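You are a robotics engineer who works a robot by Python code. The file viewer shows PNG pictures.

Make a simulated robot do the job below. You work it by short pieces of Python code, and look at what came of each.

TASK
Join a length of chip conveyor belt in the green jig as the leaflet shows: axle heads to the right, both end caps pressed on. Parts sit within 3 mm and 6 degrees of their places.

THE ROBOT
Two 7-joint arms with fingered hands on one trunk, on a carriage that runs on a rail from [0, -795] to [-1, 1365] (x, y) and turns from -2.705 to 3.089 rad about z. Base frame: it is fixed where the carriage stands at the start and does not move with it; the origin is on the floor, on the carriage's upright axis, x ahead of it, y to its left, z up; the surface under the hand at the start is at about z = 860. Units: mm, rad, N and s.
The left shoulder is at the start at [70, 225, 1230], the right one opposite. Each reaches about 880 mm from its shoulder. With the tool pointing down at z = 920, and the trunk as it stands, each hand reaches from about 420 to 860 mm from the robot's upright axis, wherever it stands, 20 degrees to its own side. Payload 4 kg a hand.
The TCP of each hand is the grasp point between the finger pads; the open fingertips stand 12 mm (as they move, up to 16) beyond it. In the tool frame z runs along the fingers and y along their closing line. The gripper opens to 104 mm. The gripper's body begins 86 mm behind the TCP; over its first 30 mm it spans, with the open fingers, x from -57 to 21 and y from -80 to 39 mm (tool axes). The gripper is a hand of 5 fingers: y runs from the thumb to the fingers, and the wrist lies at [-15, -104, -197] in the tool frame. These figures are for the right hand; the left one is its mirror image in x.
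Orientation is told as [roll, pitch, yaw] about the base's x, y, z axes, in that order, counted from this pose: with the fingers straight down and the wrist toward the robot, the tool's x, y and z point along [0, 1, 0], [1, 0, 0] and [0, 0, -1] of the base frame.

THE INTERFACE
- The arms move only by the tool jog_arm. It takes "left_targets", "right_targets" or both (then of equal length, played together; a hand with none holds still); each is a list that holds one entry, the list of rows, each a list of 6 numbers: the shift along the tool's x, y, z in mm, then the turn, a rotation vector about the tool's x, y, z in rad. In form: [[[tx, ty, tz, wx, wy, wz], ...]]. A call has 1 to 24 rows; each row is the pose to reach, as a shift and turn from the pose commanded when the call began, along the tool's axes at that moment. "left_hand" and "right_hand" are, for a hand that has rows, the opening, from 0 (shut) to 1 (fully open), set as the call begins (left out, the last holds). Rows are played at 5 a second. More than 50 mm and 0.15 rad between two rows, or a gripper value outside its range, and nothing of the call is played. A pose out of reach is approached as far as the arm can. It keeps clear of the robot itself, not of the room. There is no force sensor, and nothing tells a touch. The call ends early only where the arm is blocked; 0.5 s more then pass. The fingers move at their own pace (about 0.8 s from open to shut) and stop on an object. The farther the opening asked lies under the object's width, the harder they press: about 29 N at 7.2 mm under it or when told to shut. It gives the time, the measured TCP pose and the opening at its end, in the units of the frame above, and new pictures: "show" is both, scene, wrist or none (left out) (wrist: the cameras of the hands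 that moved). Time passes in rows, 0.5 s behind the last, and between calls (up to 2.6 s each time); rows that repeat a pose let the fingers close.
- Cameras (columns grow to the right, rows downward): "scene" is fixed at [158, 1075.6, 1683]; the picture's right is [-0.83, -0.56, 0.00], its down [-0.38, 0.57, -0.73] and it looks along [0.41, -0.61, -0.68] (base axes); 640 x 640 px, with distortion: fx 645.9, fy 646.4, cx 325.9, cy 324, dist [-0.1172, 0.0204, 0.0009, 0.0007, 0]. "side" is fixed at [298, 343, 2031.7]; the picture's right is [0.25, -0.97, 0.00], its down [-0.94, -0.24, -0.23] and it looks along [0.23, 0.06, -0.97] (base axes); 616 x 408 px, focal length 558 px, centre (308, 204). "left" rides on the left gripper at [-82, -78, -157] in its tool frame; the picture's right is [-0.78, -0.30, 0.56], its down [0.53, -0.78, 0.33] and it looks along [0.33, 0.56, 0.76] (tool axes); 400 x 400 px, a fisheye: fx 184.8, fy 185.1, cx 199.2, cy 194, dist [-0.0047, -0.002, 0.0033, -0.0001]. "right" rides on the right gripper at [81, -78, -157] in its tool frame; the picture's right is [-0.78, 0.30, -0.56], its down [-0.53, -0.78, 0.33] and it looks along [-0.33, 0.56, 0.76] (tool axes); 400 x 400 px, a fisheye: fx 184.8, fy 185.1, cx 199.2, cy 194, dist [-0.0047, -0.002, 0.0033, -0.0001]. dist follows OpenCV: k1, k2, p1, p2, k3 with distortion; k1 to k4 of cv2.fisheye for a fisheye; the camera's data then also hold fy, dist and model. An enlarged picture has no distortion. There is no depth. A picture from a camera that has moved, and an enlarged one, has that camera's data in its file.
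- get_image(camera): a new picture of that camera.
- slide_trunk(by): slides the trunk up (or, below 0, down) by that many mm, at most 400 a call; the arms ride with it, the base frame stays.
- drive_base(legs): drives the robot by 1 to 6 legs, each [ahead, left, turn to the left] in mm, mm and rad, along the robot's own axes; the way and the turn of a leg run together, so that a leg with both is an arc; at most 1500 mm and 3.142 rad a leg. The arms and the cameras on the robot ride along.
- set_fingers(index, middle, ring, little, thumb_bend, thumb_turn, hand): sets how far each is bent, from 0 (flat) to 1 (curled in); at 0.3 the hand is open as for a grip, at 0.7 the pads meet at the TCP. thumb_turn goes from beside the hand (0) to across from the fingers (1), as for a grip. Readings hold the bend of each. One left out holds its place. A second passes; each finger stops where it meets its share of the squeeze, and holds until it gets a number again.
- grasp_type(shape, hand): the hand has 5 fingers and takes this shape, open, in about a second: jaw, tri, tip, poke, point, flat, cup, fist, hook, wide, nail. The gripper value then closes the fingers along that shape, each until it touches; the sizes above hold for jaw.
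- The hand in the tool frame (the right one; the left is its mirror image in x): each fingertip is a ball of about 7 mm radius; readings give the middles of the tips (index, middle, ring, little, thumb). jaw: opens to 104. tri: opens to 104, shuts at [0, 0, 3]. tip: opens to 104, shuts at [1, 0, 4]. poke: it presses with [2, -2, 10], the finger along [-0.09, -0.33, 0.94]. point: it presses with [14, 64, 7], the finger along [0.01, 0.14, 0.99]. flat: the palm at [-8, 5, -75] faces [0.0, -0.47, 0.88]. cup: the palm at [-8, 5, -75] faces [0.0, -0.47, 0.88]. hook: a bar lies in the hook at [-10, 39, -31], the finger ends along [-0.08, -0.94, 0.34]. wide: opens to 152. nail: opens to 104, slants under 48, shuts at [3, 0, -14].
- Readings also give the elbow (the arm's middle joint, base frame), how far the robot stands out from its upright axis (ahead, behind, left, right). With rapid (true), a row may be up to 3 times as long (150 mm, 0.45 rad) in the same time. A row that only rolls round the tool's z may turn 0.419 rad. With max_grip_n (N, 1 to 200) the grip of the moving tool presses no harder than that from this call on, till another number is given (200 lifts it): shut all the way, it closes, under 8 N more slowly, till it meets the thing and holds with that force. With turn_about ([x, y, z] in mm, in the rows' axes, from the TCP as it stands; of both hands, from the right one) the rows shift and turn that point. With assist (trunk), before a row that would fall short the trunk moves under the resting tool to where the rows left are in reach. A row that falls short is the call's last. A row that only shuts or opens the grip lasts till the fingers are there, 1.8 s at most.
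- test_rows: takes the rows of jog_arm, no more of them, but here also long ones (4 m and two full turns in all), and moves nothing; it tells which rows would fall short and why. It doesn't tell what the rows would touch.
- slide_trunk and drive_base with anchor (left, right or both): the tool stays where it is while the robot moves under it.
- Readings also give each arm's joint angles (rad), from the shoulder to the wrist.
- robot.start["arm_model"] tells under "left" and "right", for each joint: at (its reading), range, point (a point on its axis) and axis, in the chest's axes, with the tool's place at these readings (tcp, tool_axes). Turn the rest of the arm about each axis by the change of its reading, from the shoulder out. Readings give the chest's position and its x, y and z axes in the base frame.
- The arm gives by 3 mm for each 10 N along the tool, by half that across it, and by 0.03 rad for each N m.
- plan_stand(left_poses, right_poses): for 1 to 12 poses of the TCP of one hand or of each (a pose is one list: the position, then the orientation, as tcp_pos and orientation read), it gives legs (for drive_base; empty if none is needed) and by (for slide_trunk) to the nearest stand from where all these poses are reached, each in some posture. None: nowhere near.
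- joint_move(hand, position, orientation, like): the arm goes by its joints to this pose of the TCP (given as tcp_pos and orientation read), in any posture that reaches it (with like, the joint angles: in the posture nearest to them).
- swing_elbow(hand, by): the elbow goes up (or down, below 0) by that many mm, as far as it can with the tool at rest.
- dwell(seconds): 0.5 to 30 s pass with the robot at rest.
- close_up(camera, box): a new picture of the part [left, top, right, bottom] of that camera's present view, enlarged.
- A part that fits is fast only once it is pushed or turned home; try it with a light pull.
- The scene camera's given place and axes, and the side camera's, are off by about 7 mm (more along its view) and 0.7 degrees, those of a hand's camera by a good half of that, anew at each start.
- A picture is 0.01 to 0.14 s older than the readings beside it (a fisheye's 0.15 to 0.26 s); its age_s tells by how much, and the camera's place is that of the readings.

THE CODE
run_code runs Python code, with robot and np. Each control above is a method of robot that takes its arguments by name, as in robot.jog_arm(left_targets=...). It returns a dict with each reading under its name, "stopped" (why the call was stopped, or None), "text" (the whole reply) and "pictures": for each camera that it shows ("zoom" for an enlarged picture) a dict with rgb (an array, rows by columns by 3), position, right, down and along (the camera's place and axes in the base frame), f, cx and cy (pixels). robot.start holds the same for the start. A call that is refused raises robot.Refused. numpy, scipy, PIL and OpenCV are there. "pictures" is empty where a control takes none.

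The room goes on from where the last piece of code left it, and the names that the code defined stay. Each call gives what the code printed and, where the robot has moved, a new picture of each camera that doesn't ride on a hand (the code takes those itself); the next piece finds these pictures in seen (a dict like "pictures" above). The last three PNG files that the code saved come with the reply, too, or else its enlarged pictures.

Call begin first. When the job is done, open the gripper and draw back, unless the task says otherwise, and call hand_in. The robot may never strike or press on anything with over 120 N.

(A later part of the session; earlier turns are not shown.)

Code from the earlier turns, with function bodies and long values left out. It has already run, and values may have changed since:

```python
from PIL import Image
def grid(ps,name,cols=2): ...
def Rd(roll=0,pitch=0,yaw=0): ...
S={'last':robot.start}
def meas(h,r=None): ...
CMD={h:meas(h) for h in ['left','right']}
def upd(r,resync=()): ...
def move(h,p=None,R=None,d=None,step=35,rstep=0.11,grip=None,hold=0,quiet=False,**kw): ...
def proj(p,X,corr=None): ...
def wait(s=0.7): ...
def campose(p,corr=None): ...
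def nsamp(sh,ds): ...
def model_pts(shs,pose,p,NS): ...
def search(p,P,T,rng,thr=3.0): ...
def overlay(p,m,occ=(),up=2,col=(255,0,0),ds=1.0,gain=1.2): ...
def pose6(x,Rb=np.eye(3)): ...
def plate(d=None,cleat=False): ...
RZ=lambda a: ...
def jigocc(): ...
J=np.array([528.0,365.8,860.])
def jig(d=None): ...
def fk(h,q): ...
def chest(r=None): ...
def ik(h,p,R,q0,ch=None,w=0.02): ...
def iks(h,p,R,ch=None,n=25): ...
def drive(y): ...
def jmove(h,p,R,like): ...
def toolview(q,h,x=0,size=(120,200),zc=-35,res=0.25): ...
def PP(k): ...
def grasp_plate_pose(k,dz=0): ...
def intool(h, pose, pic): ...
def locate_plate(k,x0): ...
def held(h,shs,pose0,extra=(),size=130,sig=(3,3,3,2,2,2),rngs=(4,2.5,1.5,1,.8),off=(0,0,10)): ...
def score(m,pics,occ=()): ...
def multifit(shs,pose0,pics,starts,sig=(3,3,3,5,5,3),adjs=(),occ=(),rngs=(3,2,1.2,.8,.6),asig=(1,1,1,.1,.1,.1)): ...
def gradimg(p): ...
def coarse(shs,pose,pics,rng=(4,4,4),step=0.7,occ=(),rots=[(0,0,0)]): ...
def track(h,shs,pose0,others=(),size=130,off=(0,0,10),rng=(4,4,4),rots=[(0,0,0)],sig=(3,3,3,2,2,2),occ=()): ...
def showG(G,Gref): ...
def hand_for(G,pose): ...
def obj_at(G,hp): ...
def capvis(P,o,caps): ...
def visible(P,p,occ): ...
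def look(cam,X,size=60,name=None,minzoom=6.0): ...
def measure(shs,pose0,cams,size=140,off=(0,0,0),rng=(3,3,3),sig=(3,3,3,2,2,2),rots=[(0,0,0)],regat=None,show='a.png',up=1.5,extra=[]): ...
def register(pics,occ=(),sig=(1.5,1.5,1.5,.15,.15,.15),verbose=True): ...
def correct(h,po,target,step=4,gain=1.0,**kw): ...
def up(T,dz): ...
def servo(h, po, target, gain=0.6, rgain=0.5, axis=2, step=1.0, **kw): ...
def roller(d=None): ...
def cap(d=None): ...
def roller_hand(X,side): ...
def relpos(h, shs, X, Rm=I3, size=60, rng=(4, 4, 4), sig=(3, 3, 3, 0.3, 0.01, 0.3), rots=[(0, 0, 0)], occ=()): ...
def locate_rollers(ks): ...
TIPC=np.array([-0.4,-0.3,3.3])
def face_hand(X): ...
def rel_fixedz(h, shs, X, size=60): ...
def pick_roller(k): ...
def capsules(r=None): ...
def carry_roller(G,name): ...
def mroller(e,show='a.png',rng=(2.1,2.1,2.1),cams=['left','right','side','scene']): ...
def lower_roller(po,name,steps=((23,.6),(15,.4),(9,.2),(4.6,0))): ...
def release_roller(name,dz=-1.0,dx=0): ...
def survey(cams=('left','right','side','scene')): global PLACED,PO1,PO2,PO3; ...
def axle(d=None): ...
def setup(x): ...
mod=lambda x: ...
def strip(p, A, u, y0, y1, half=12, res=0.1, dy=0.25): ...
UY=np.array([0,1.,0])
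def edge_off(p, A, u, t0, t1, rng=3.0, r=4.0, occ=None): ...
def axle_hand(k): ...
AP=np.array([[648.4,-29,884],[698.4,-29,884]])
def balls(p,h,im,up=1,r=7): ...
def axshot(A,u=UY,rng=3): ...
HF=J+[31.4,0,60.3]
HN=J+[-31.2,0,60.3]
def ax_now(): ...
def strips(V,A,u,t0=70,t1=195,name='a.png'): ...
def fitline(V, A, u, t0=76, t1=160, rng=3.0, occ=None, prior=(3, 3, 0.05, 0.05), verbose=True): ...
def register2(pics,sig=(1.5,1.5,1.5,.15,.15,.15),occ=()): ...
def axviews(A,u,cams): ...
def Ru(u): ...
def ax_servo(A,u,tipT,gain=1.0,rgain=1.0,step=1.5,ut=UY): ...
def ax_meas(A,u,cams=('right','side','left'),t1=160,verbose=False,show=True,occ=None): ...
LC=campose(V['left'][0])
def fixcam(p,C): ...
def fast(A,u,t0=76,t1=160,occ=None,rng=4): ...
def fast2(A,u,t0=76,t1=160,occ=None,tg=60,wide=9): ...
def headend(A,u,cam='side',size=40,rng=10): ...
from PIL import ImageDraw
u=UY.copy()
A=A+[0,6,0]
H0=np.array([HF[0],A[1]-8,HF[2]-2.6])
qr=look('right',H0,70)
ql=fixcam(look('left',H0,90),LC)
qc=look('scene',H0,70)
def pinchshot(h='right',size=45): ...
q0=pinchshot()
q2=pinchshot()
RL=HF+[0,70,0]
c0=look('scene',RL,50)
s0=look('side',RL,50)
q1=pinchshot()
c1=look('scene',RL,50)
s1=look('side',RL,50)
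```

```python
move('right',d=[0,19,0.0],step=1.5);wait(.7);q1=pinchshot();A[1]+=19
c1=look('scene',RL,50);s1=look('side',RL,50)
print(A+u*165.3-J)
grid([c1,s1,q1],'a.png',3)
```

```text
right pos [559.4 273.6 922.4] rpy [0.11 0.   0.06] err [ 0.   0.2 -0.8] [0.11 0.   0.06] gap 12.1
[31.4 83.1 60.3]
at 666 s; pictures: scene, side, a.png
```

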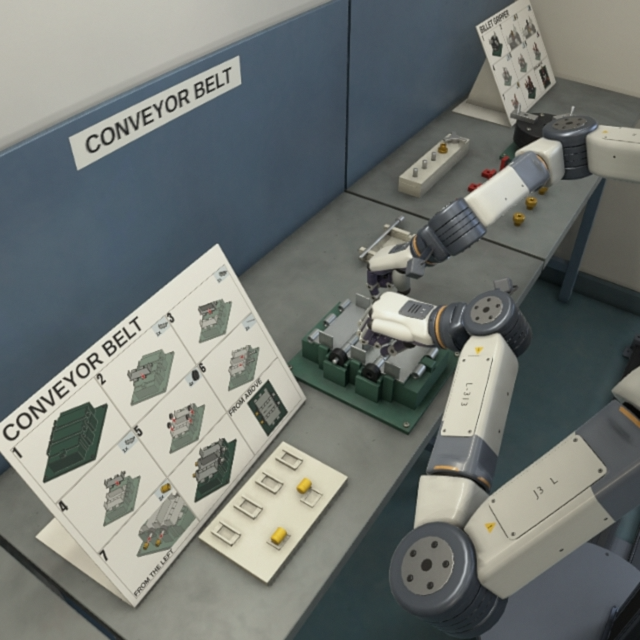

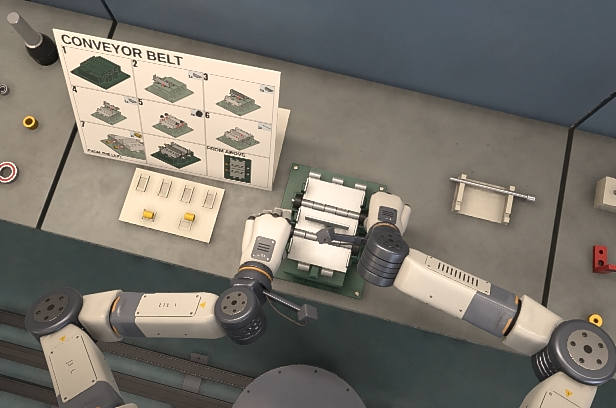

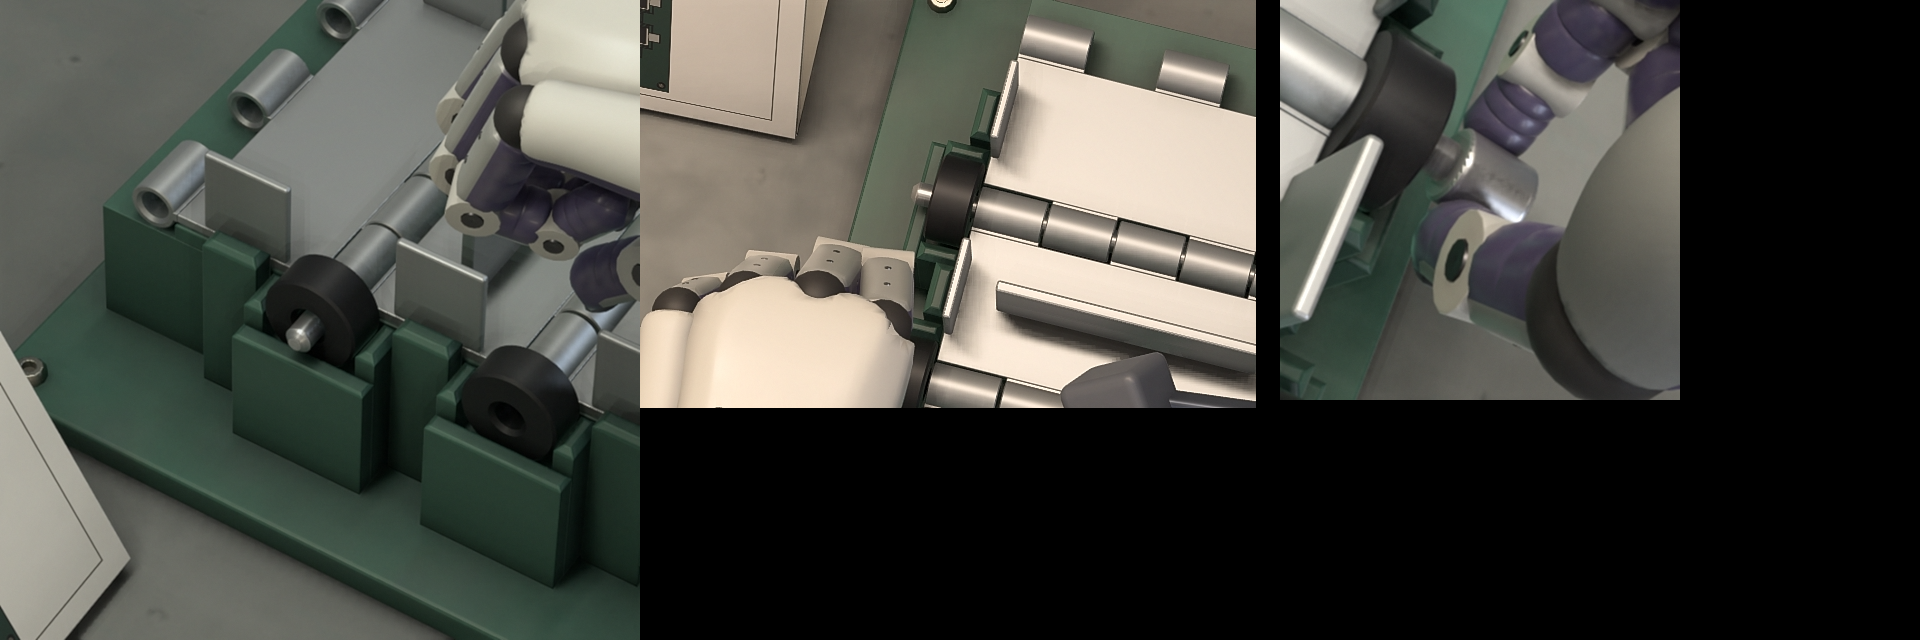

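```python
move('right',grip=0.24,hold=3,quiet=True)
move('right',d=[0,-28,0],step=6,quiet=True)
move('right',grip=0.0,hold=6,quiet=True,max_grip_n=15)
move('right',[HF[0]+0.3,258.5,HF[2]+3.5],step=3);wait(.7);q0=pinchshot()
move('right',[HF[0]+0.3,267.0,HF[2]+3.5],step=1);wait(.7);q1=pinchshot()
print(S['last']['right_fingertips'])
c1=look('scene',RL,50);s1=look('side',RL,50)
grid([c1,s1,q0,q1],'a.png',2)
```

```text
right pos [559.9 259.  923.1] rpy [ 0.06 -0.11 -0.06] err [ 0.2  0.5 -0.7] [ 0.06 -0.11 -0.06] gap 0.0
right pos [560.3 267.  923.8] rpy [ 0.11 -0.11 -0.06] err [0.6 0.  0. ] [ 0.11 -0.11 -0.06] gap 0.0
[[2.0, 2.3, 4.3], [-9.1, -1.8, -58.7], [-25.0, -3.5, -64.6], [-36.6, -5.4, -69.6], [-1.0, -5.2, 3.2]]
at 677 s; pictures: scene, side, a.png
```

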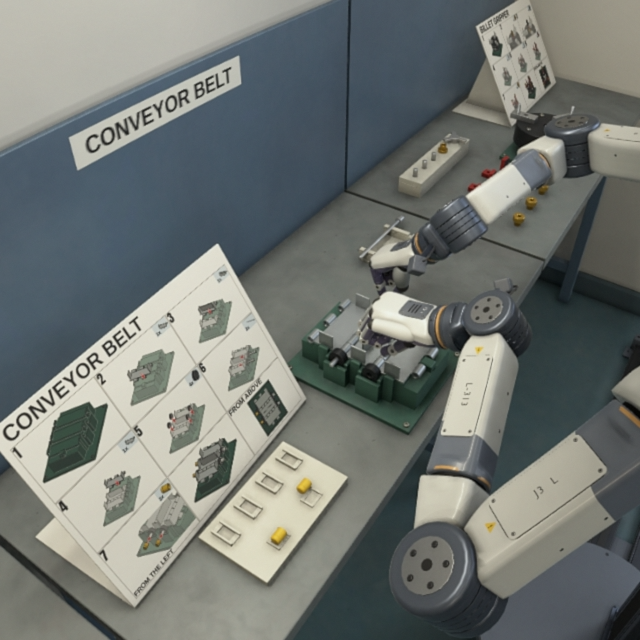

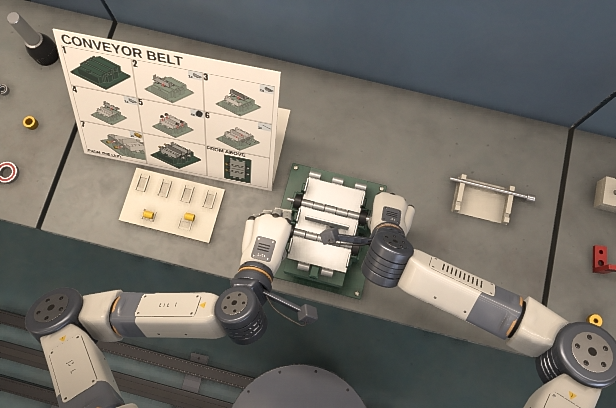

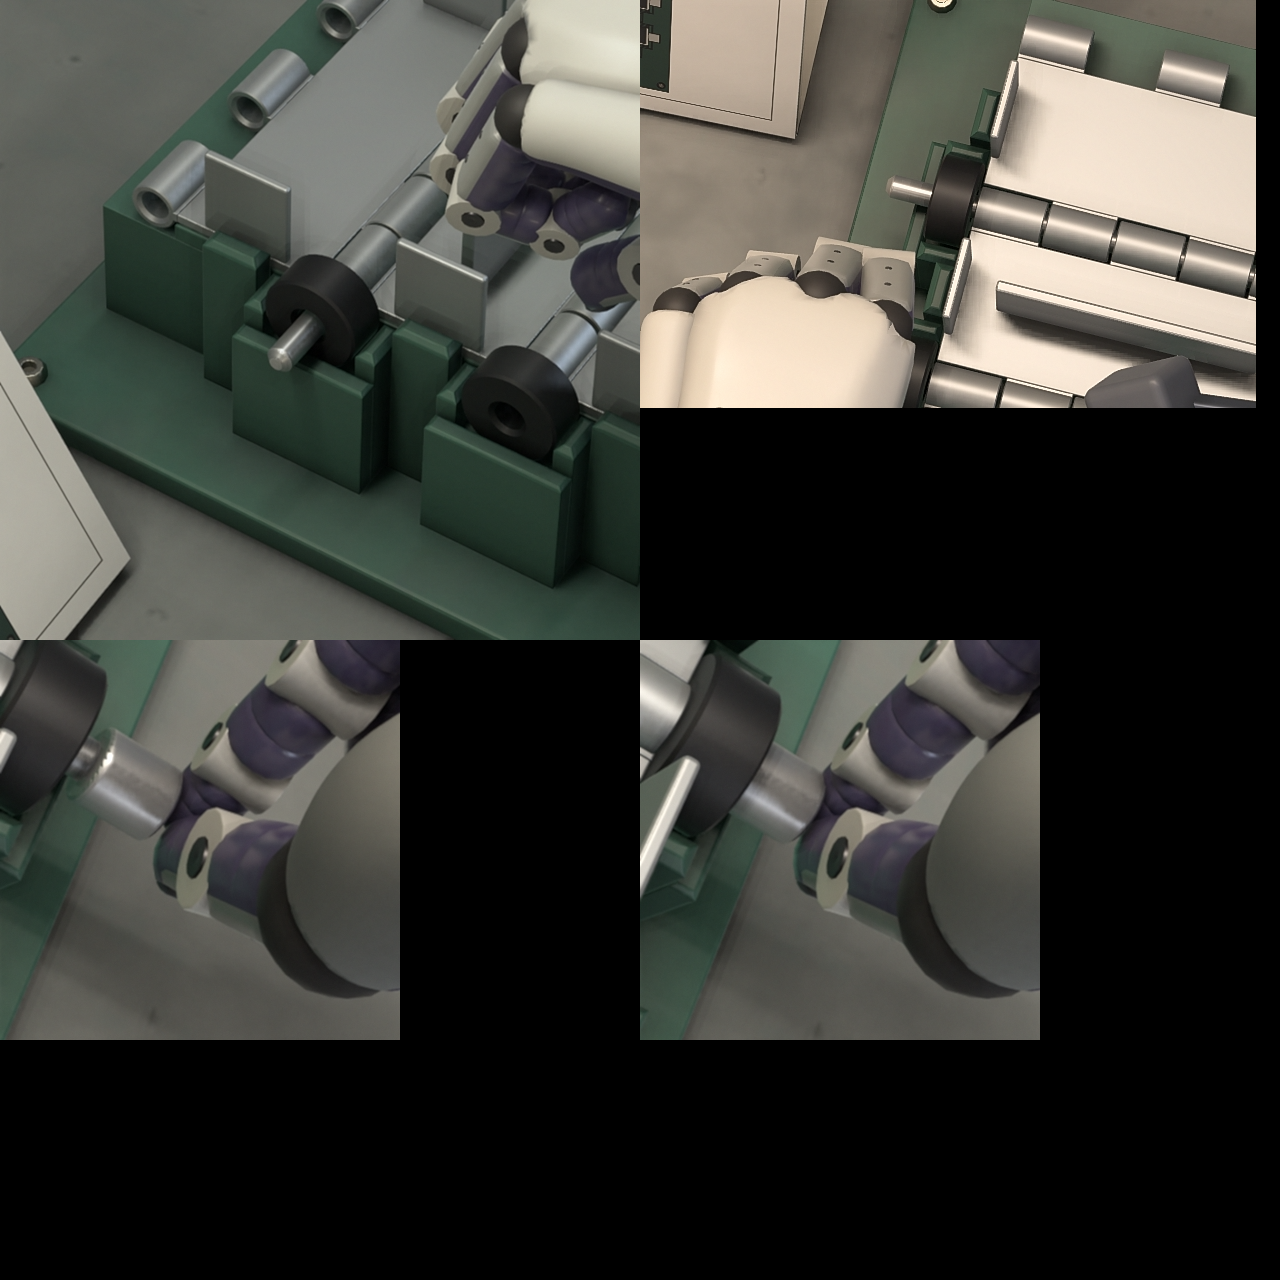

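```python
move('right',d=[0,-15,0],step=5,quiet=True);move('right',[600,120,1010],quiet=True);wait(.7)
A0=HF+[0,-74.4,0]
dt,p=headend(A0,UY,rng=5);print('head offset',dt)
def ringdraw(p,rings,name=None):
    im=Image.fromarray(np.asarray(p['rgb']).astype(np.uint8));dr=ImageDraw.Draw(im)
    for C,r in rings:
        Q=np.array([C+r*np.array([np.cos(a),0,np.sin(a)]) for a in np.linspace(0,2*np.pi,40)])
        dr.line([tuple(x) for x in proj(p,Q)],fill=(255,0,0))
    return np.array(im)
print(AP)
pa=look('side',AP[1]+UY*75,110)
grid([p['rgb'],ringdraw(pa,[(AP[1],7.5),(AP[1]-UY*16,7.5),(AP[1]+UY*163.3,4)])],'a.png',2)
```

```text
head offset 0.5000000000000782
[[648.4 -29.  884. ]
 [698.4 -29.  884. ]]
at 680 s; pictures: scene, side, a.png
```

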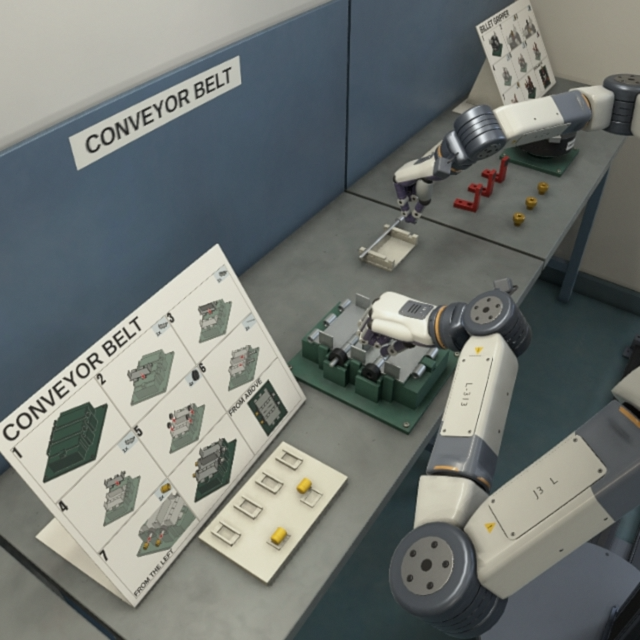

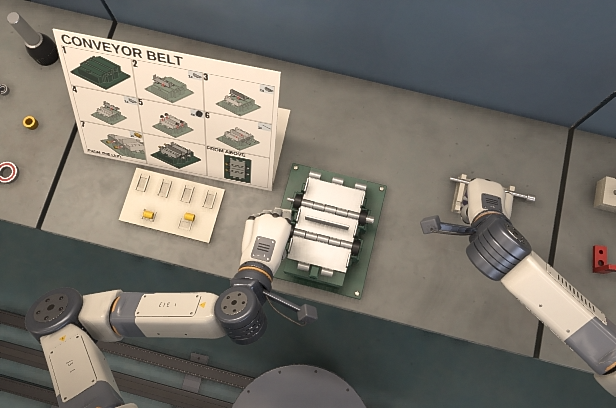

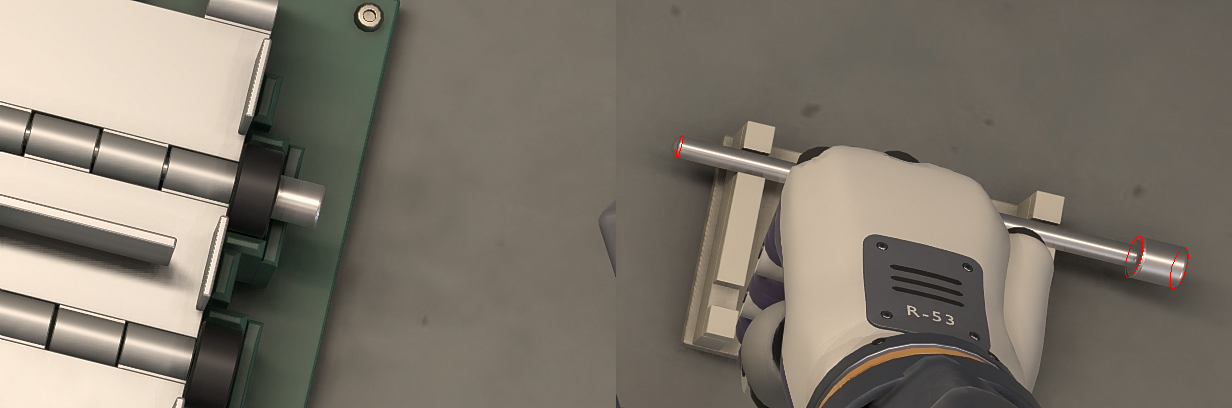

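```python
move('right',[699,32,960],Rd(0,0,0),quiet=True)
upd(robot.grasp_type(shape='tri',hand='right'))
move('right',grip=0.22,hold=4,quiet=True)
move('right',[699,32,905],step=12,quiet=True);wait(.5)
move('right',[699,32,887.7],step=4);wait(.7)
print(S['last']['right_fingertips'])
G=AP[1]+UY*61
qr=look('right',G,60);qc=look('scene',G,60)
grid([ringdraw(qr,[(G+UY*t,4) for t in (-10,0,10,30)]),ringdraw(qc,[(G+UY*t,4) for t in (-10,0,10,30)])],'a.png',2)
```

```text
right pos [700.8  32.3 887.5] rpy [ 0.11 -0.11 -0.06] err [ 1.8  0.3 -0.2] [ 0.11 -0.11 -0.06] gap 22.8
[[8.4, 17.8, 4.0], [-9.0, 19.3, 3.9], [-25.6, -7.4, -54.5], [-35.9, -8.4, -60.8], [-1.0, -19.7, 3.8]]
at 689 s; pictures: scene, side, a.png
```

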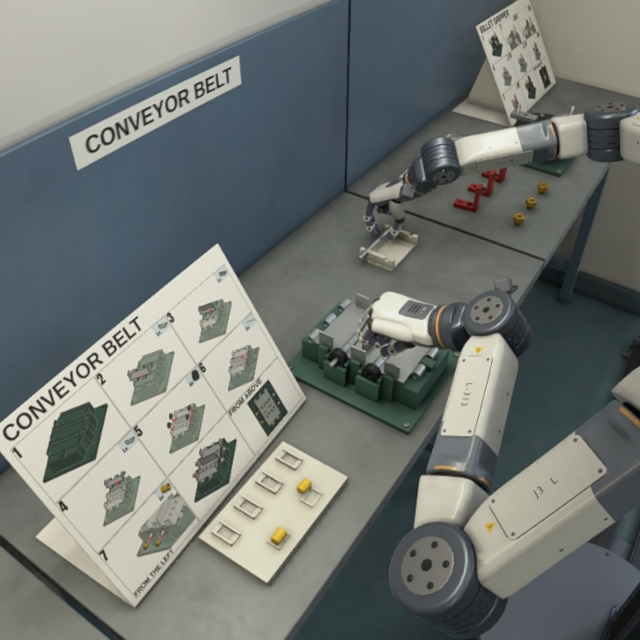

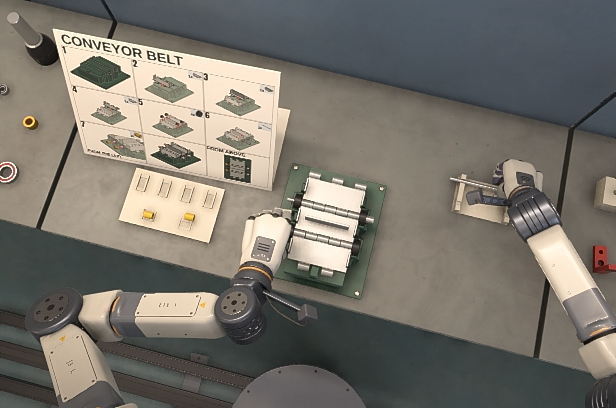

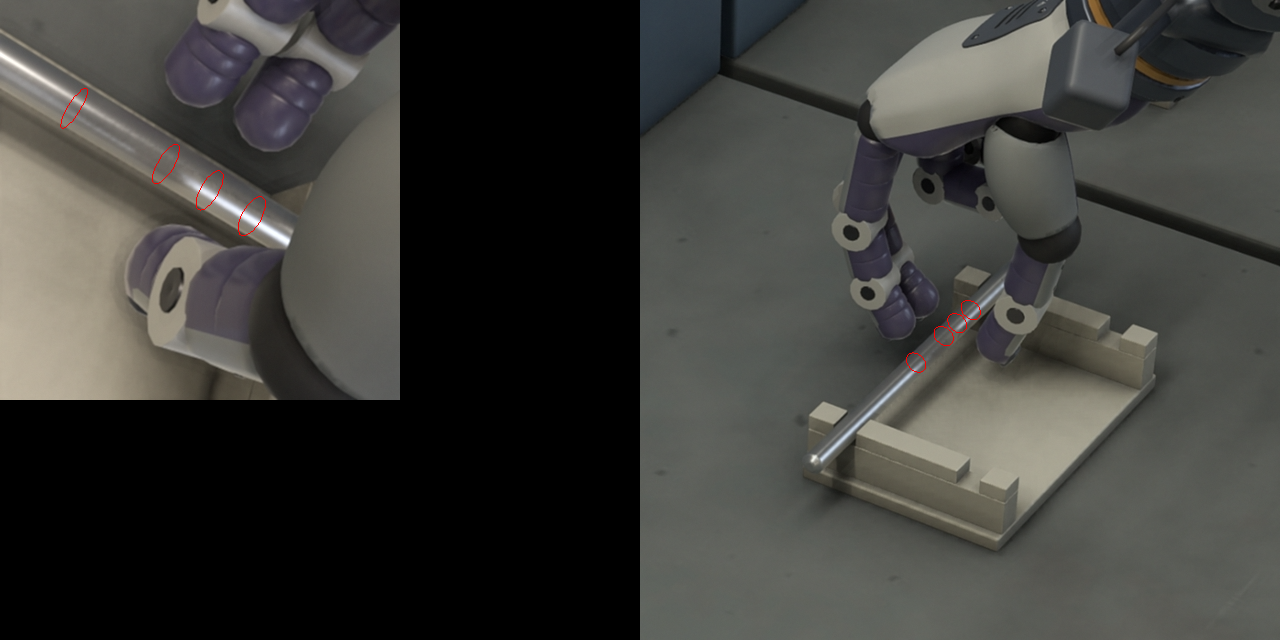

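```python
move('right',d=[-0.7,0,0],grip=0.12,hold=4,quiet=True,max_grip_n=6)
move('right',grip=0.02,hold=10,max_grip_n=6)
print(S['last']['right_fingertips'])
move('right',d=[0,0,14],step=2);wait(.8)
print(S['last']['right_fingertips'])
G2=G+[0,0,14]
qr=look('right',G2+UY*25,90);qc=look('scene',G2,60)
grid([ringdraw(qr,[(G2+UY*t,4) for t in (-10,0,10,30,60,102)]),ringdraw(qc,[(G2+UY*t,4) for t in (-60,-10,0,10,30,60,102)])],'a.png',2)
```

```text
right pos [698.6  33.  887.6] rpy [ 0.11 -0.11 -0.06] err [ 0.3  1.  -0.1] [ 0.11 -0.11 -0.06] gap 7.5
[[9.9, 9.5, 4.5], [-8.1, 8.8, 3.1], [-25.4, -4.5, -65.5], [-36.9, -5.3, -70.7], [0.6, -10.2, 2.0]]
right pos [698.   31.9 901.5] rpy [ 0.11 -0.11 -0.06] err [-0.3 -0.1 -0.2] [ 0.11 -0.11 -0.06] gap 7.4
[[7.9, 9.7, 4.1], [-8.7, 8.3, 2.6], [-25.8, -3.8, -65.1], [-36.9, -5.3, -70.7], [0.6, -10.2, 2.0]]
at 696 s; pictures: scene, side, a.png
```

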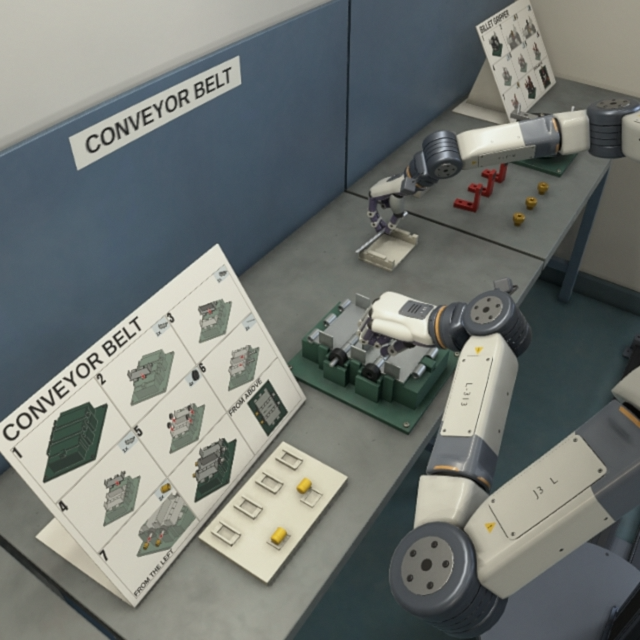

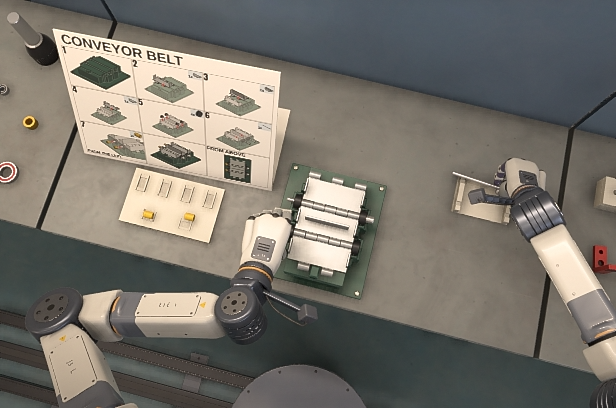

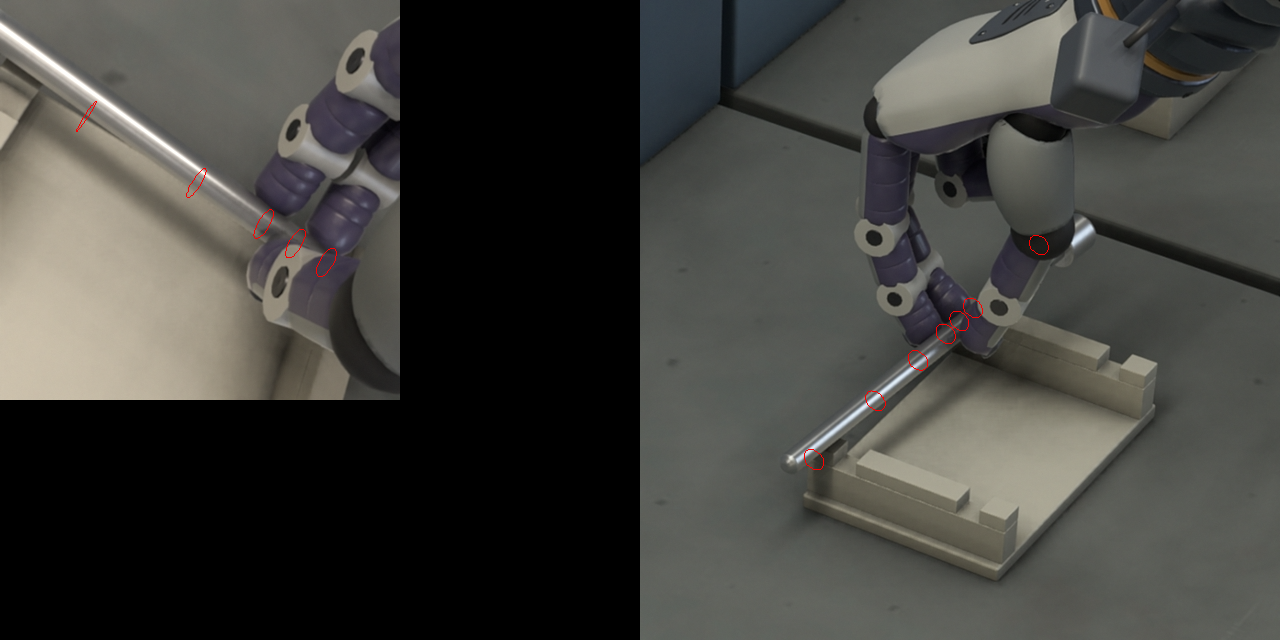

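```python
move('right',d=[0,0,45],step=8,quiet=True)
move('right',[HN[0]+0.7,140,946],Rd(0,0,4),step=14,quiet=True)
move('right',[HN[0]+0.7,165,HN[2]+3.7],step=8);wait(1.0)
A=np.array([HN[0],165-61,HN[2]]);u=UY.copy()
A,u,V=fast2(A,u)
dt,p=headend(A,u);print(dt)
rg=[(A+u*t,4) for t in (80,120,163.3)]+[(A+u*t,7.5) for t in (0,-16)]
grid([ringdraw(V['side'][0],rg),ringdraw(V['left'][0],rg),ringdraw(p,rg),look('right',A+u*120,120)],'a.png',2)
```

```text
right pos [497.  166.  922.9] rpy [ 0.   -0.06  3.9 ] err [-0.5  1.  -1.1] [ 0.   -0.06 -0.1 ] gap 7.3
703.8 sc 21.7 tip [-28.71 -96.53  54.16] slope [ 0.91 -1.72] at grip [-30.37  57.32] [ 9.7  8.3 -8.9]
-0.19999999999986073
at 704 s; pictures: scene, side, a.png
```

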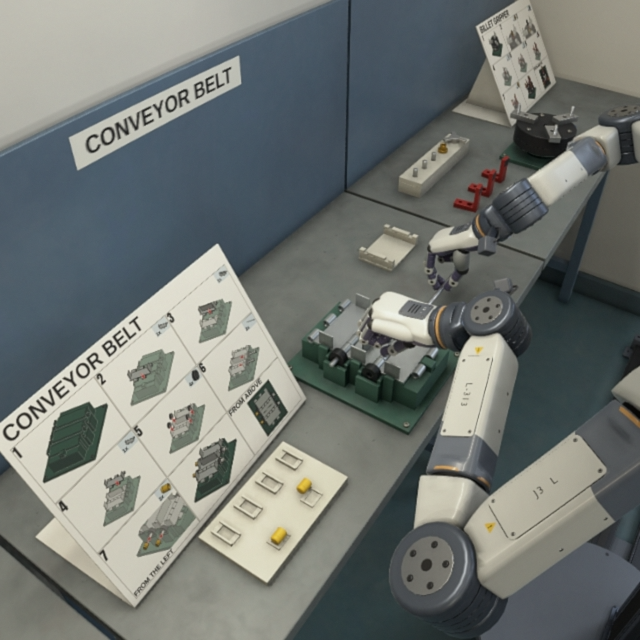

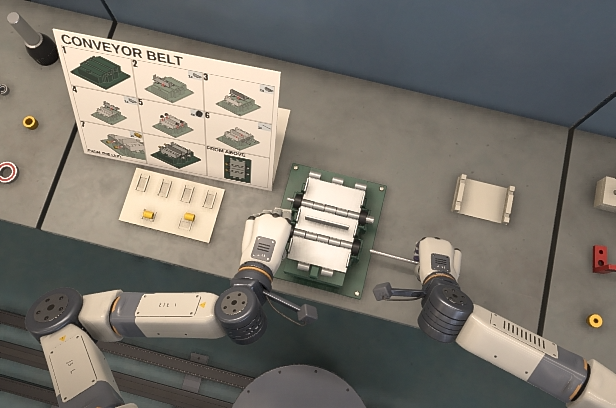

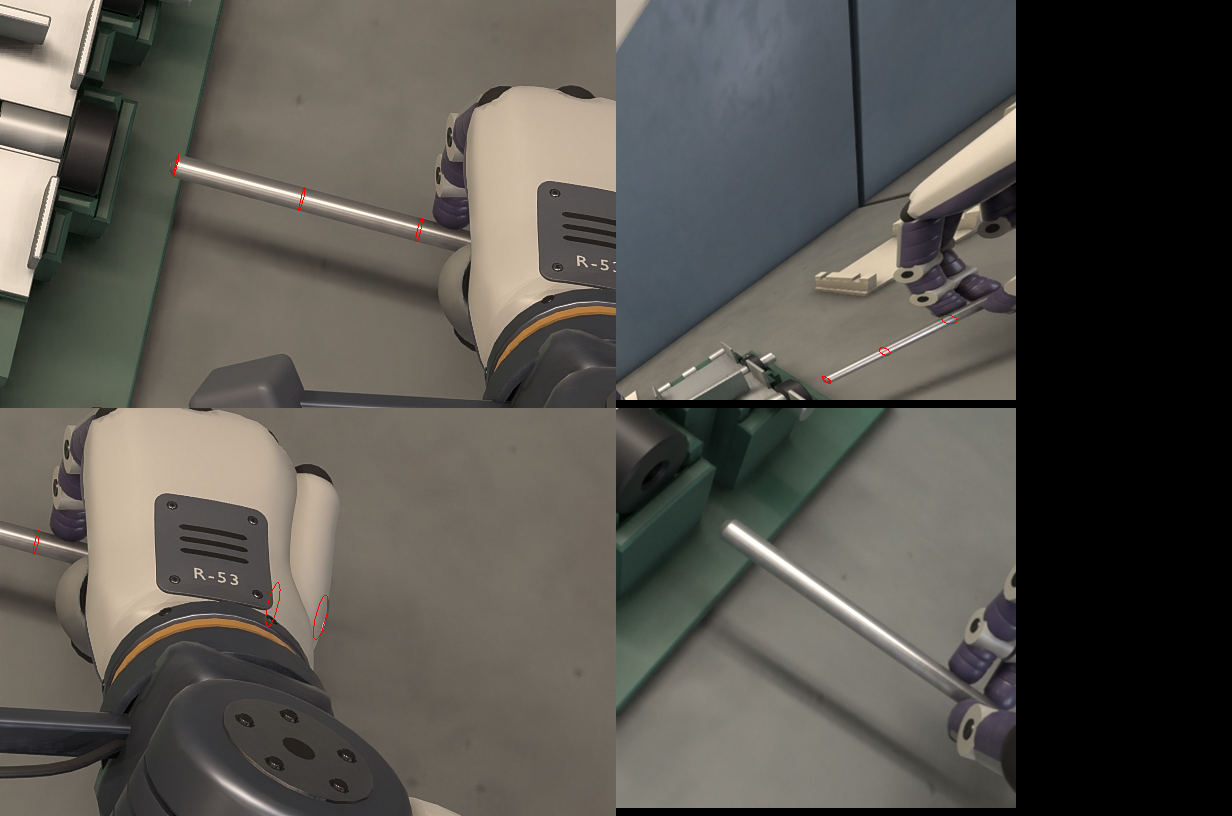

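```python
print(LC)
A2,u2,V2=ax_meas(A,u,verbose=True)
print(campose(V2['left'][0]));print(campose(V['left'][0]))
```

```text
(array([ 353.03,  363.81, 1110.15]), array([[-0.03, -0.57,  0.82],
       [-0.77,  0.54,  0.34],
       [-0.64, -0.62, -0.45]]))
  right [-0.37 -1.22  1.15  0.18 -0.07 -0.    0.43]
  left [ 0.83 -1.78  0.03  0.2  -0.02 -0.    0.51]
    right [-0.04 -0.05 -0.06 -0.08 -0.09 -0.1  -0.11  0.18 -0.13]
    side [0.02 0.02 0.02 0.02 0.01 0.01 0.01 0.01 0.01]
    left [-1.88  0.3   0.29  0.17  0.16  0.04  0.03 -0.09  0.59]
tip [-28.72 -96.53  54.31] slope deg [ 0.94 -1.92]
(array([ 352.85,  363.77, 1110.12]), array([[-0.03, -0.56,  0.82],
       [-0.77,  0.54,  0.34],
       [-0.64, -0.63, -0.45]]))
(array([ 353.03,  363.81, 1110.15]), array([[-0.03, -0.57,  0.82],
       [-0.77,  0.54,  0.34],
       [-0.64, -0.62, -0.45]]))
at 704 s; pictures: a.png
```

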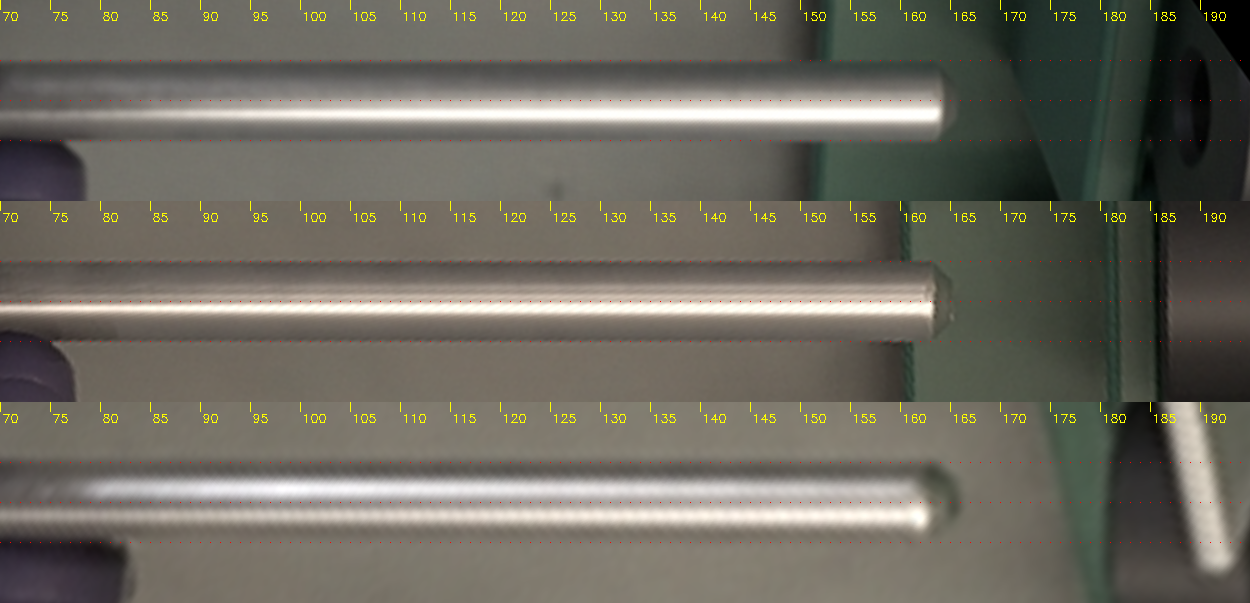

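```python
A,u=A2,u2
A,u=ax_servo(A,u,HN+[0,-86,0],step=3);A,u,V=fast2(A,u)
entered=False
for k in range(6):
    A,u=ax_servo(A,u,HN+[0,-77.5,0],step=2.5)
    A,u,V=fast2(A,u)
    e=(A+u*165.3-HN)[[0,2]]
    if np.linalg.norm(e)<1.0:
        d=np.array([-e[0]*.7,11,-e[1]*.7]);move('right',d=d,step=2.8,quiet=True);wait(.6);A=A+d;entered=True;break
print(entered)
A,u,V=fast2(A,u,t1=150)
qr=look('right',A+u*150,60)
grid([V['side'][0],V['left'][0],qr],'a.png',3)
```

```text
705.7 sc 19.9 tip [-30.96 -86.02  60.09] slope [-0.17 -0.45] at grip [-30.65  60.91] [ 9.7  8.3 -8.9]
707.7 sc 18.9 tip [-30.89 -77.5   59.23] slope [-0.12 -0.43] at grip [-30.68  60.03] [ 9.7  8.3 -8.9]
709.0 sc 18.7 tip [-31.25 -77.52  61.14] slope [0.39 0.2 ] at grip [-31.96  60.78] [ 9.7  8.3 -8.9]
True
711.0 sc 18.2 tip [-31.09 -66.56  59.75] slope [0.42 0.36] at grip [-31.87  59.09] [ 9.7  8.3 -8.9]
at 711 s; pictures: scene, side, a.png
```

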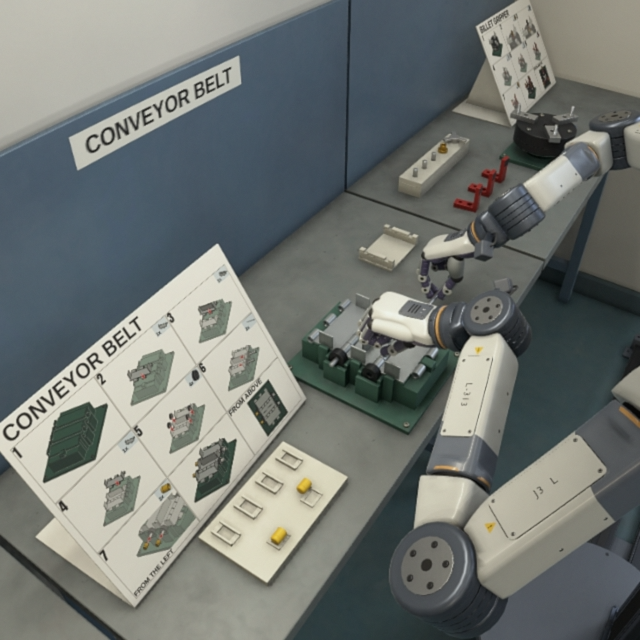

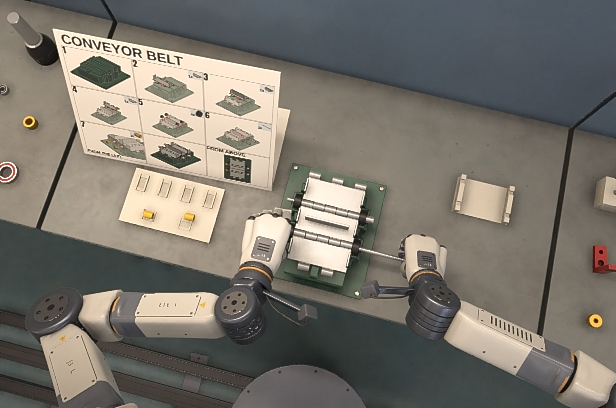

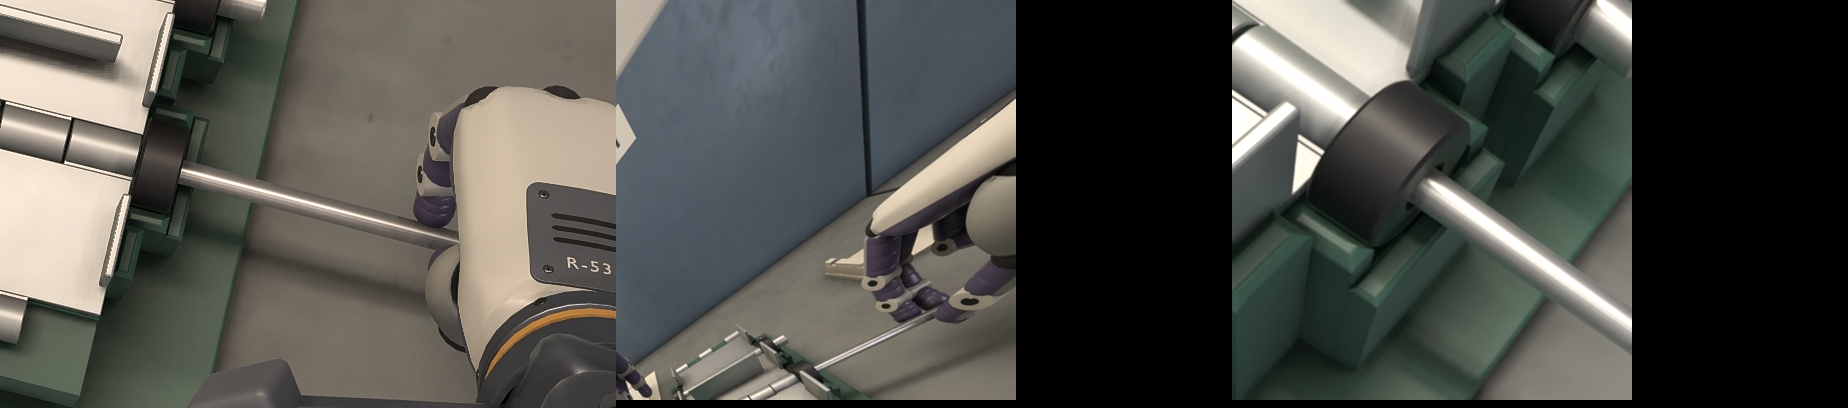

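```python
for dy in (15,23):
    g=(A+u*60-HN);d=np.array([-g[0]*.6,dy,-(g[2]-0.2)*.6])
    move('right',d=d,step=2.0,quiet=True);wait(.6);A=A+d
    t1=min(160,(J[1]-79-A[1]))
    A,u,V=fast2(A,u,t1=t1)
rg=[(A+u*t,7.5) for t in (0,-16)]
qr=look('right',HN+[0,-50,0],80)
grid([V['side'][0],ringdraw(fixcam(look('left',A,60),LC),rg),qr,ringdraw(look('scene',A,60),rg)],'a.png',2)
```

```text
713.4 sc 19.2 tip [-29.82 -51.57  59.35] slope [ 0.44 -0.34] at grip [-30.63  59.97] [  9.7   8.3 -10. ]
716.9 sc 18.5 tip [-30.48 -28.76  61.5 ] slope [0.76 3.78] at grip [-31.88  54.55] [ 7.4  8.  -8.7]
at 717 s; pictures: scene, side, a.png
```

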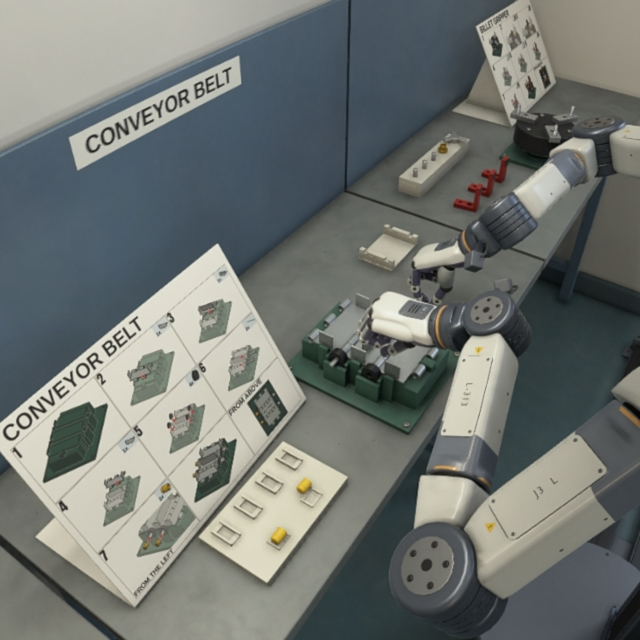

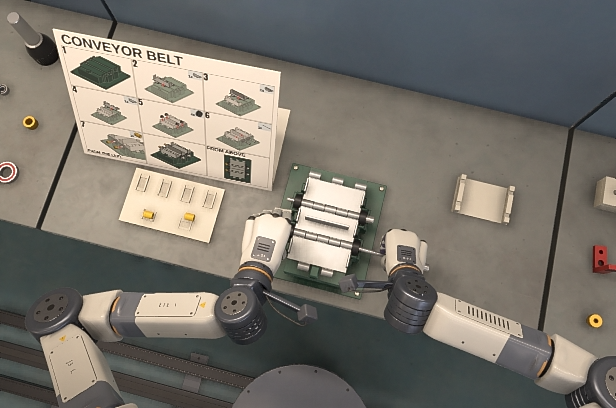

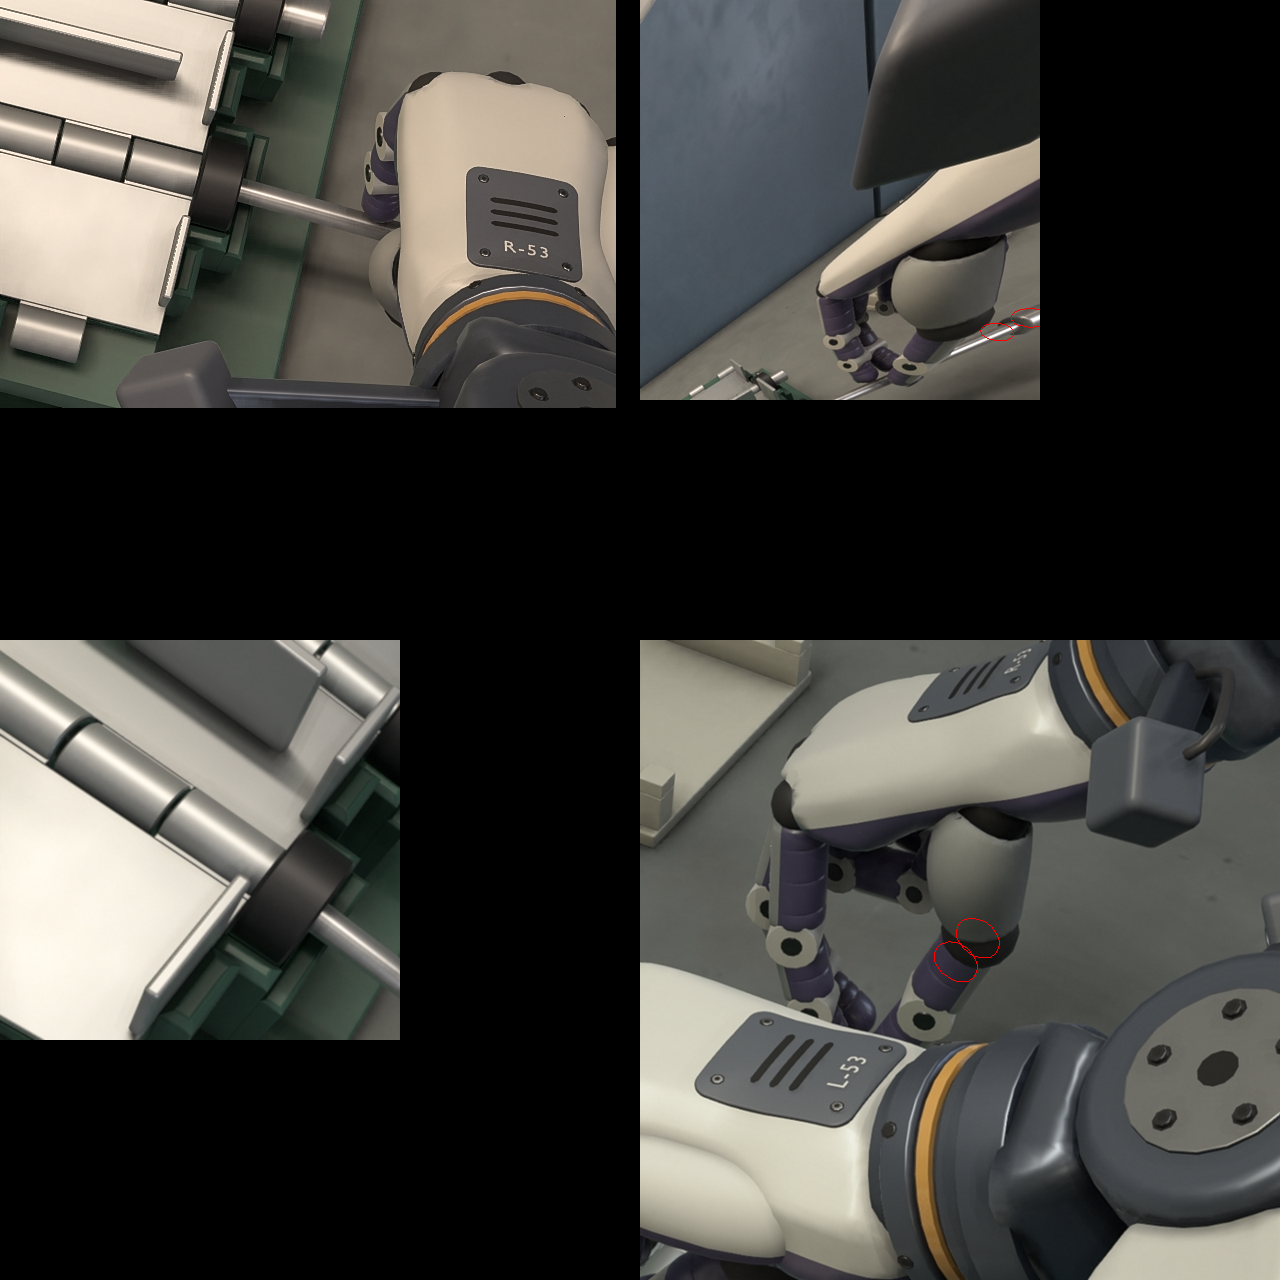

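```python
print(S['last']['right_fingertips'],S['last']['right_finger_gap'],meas('right')[0],CMD['right'][0])
q1=pinchshot(size=60);q2=look('right',HN+[0,-55,0],45);q3=fixcam(look('left',HN+[0,-50,0],50),LC);q4=fixcam(look('left',A+u*30,100),LC)
q5=look('side',HN+[0,-40,0],40);q6=look('scene',J+[-70,-50,60],60)
grid([q1,q2,q3,q4,q5,q6],'a.png',3)
```

```text
[[9.6, 7.4, 4.8], [-8.5, 8.0, 4.1], [-25.2, -6.7, -55.7], [-35.8, -7.8, -61.5], [0.1, -8.7, 3.2]] 0.3 [495.8 232.9 926.6] [495.76 232.68 926.73]
at 717 s; pictures: a.png
```

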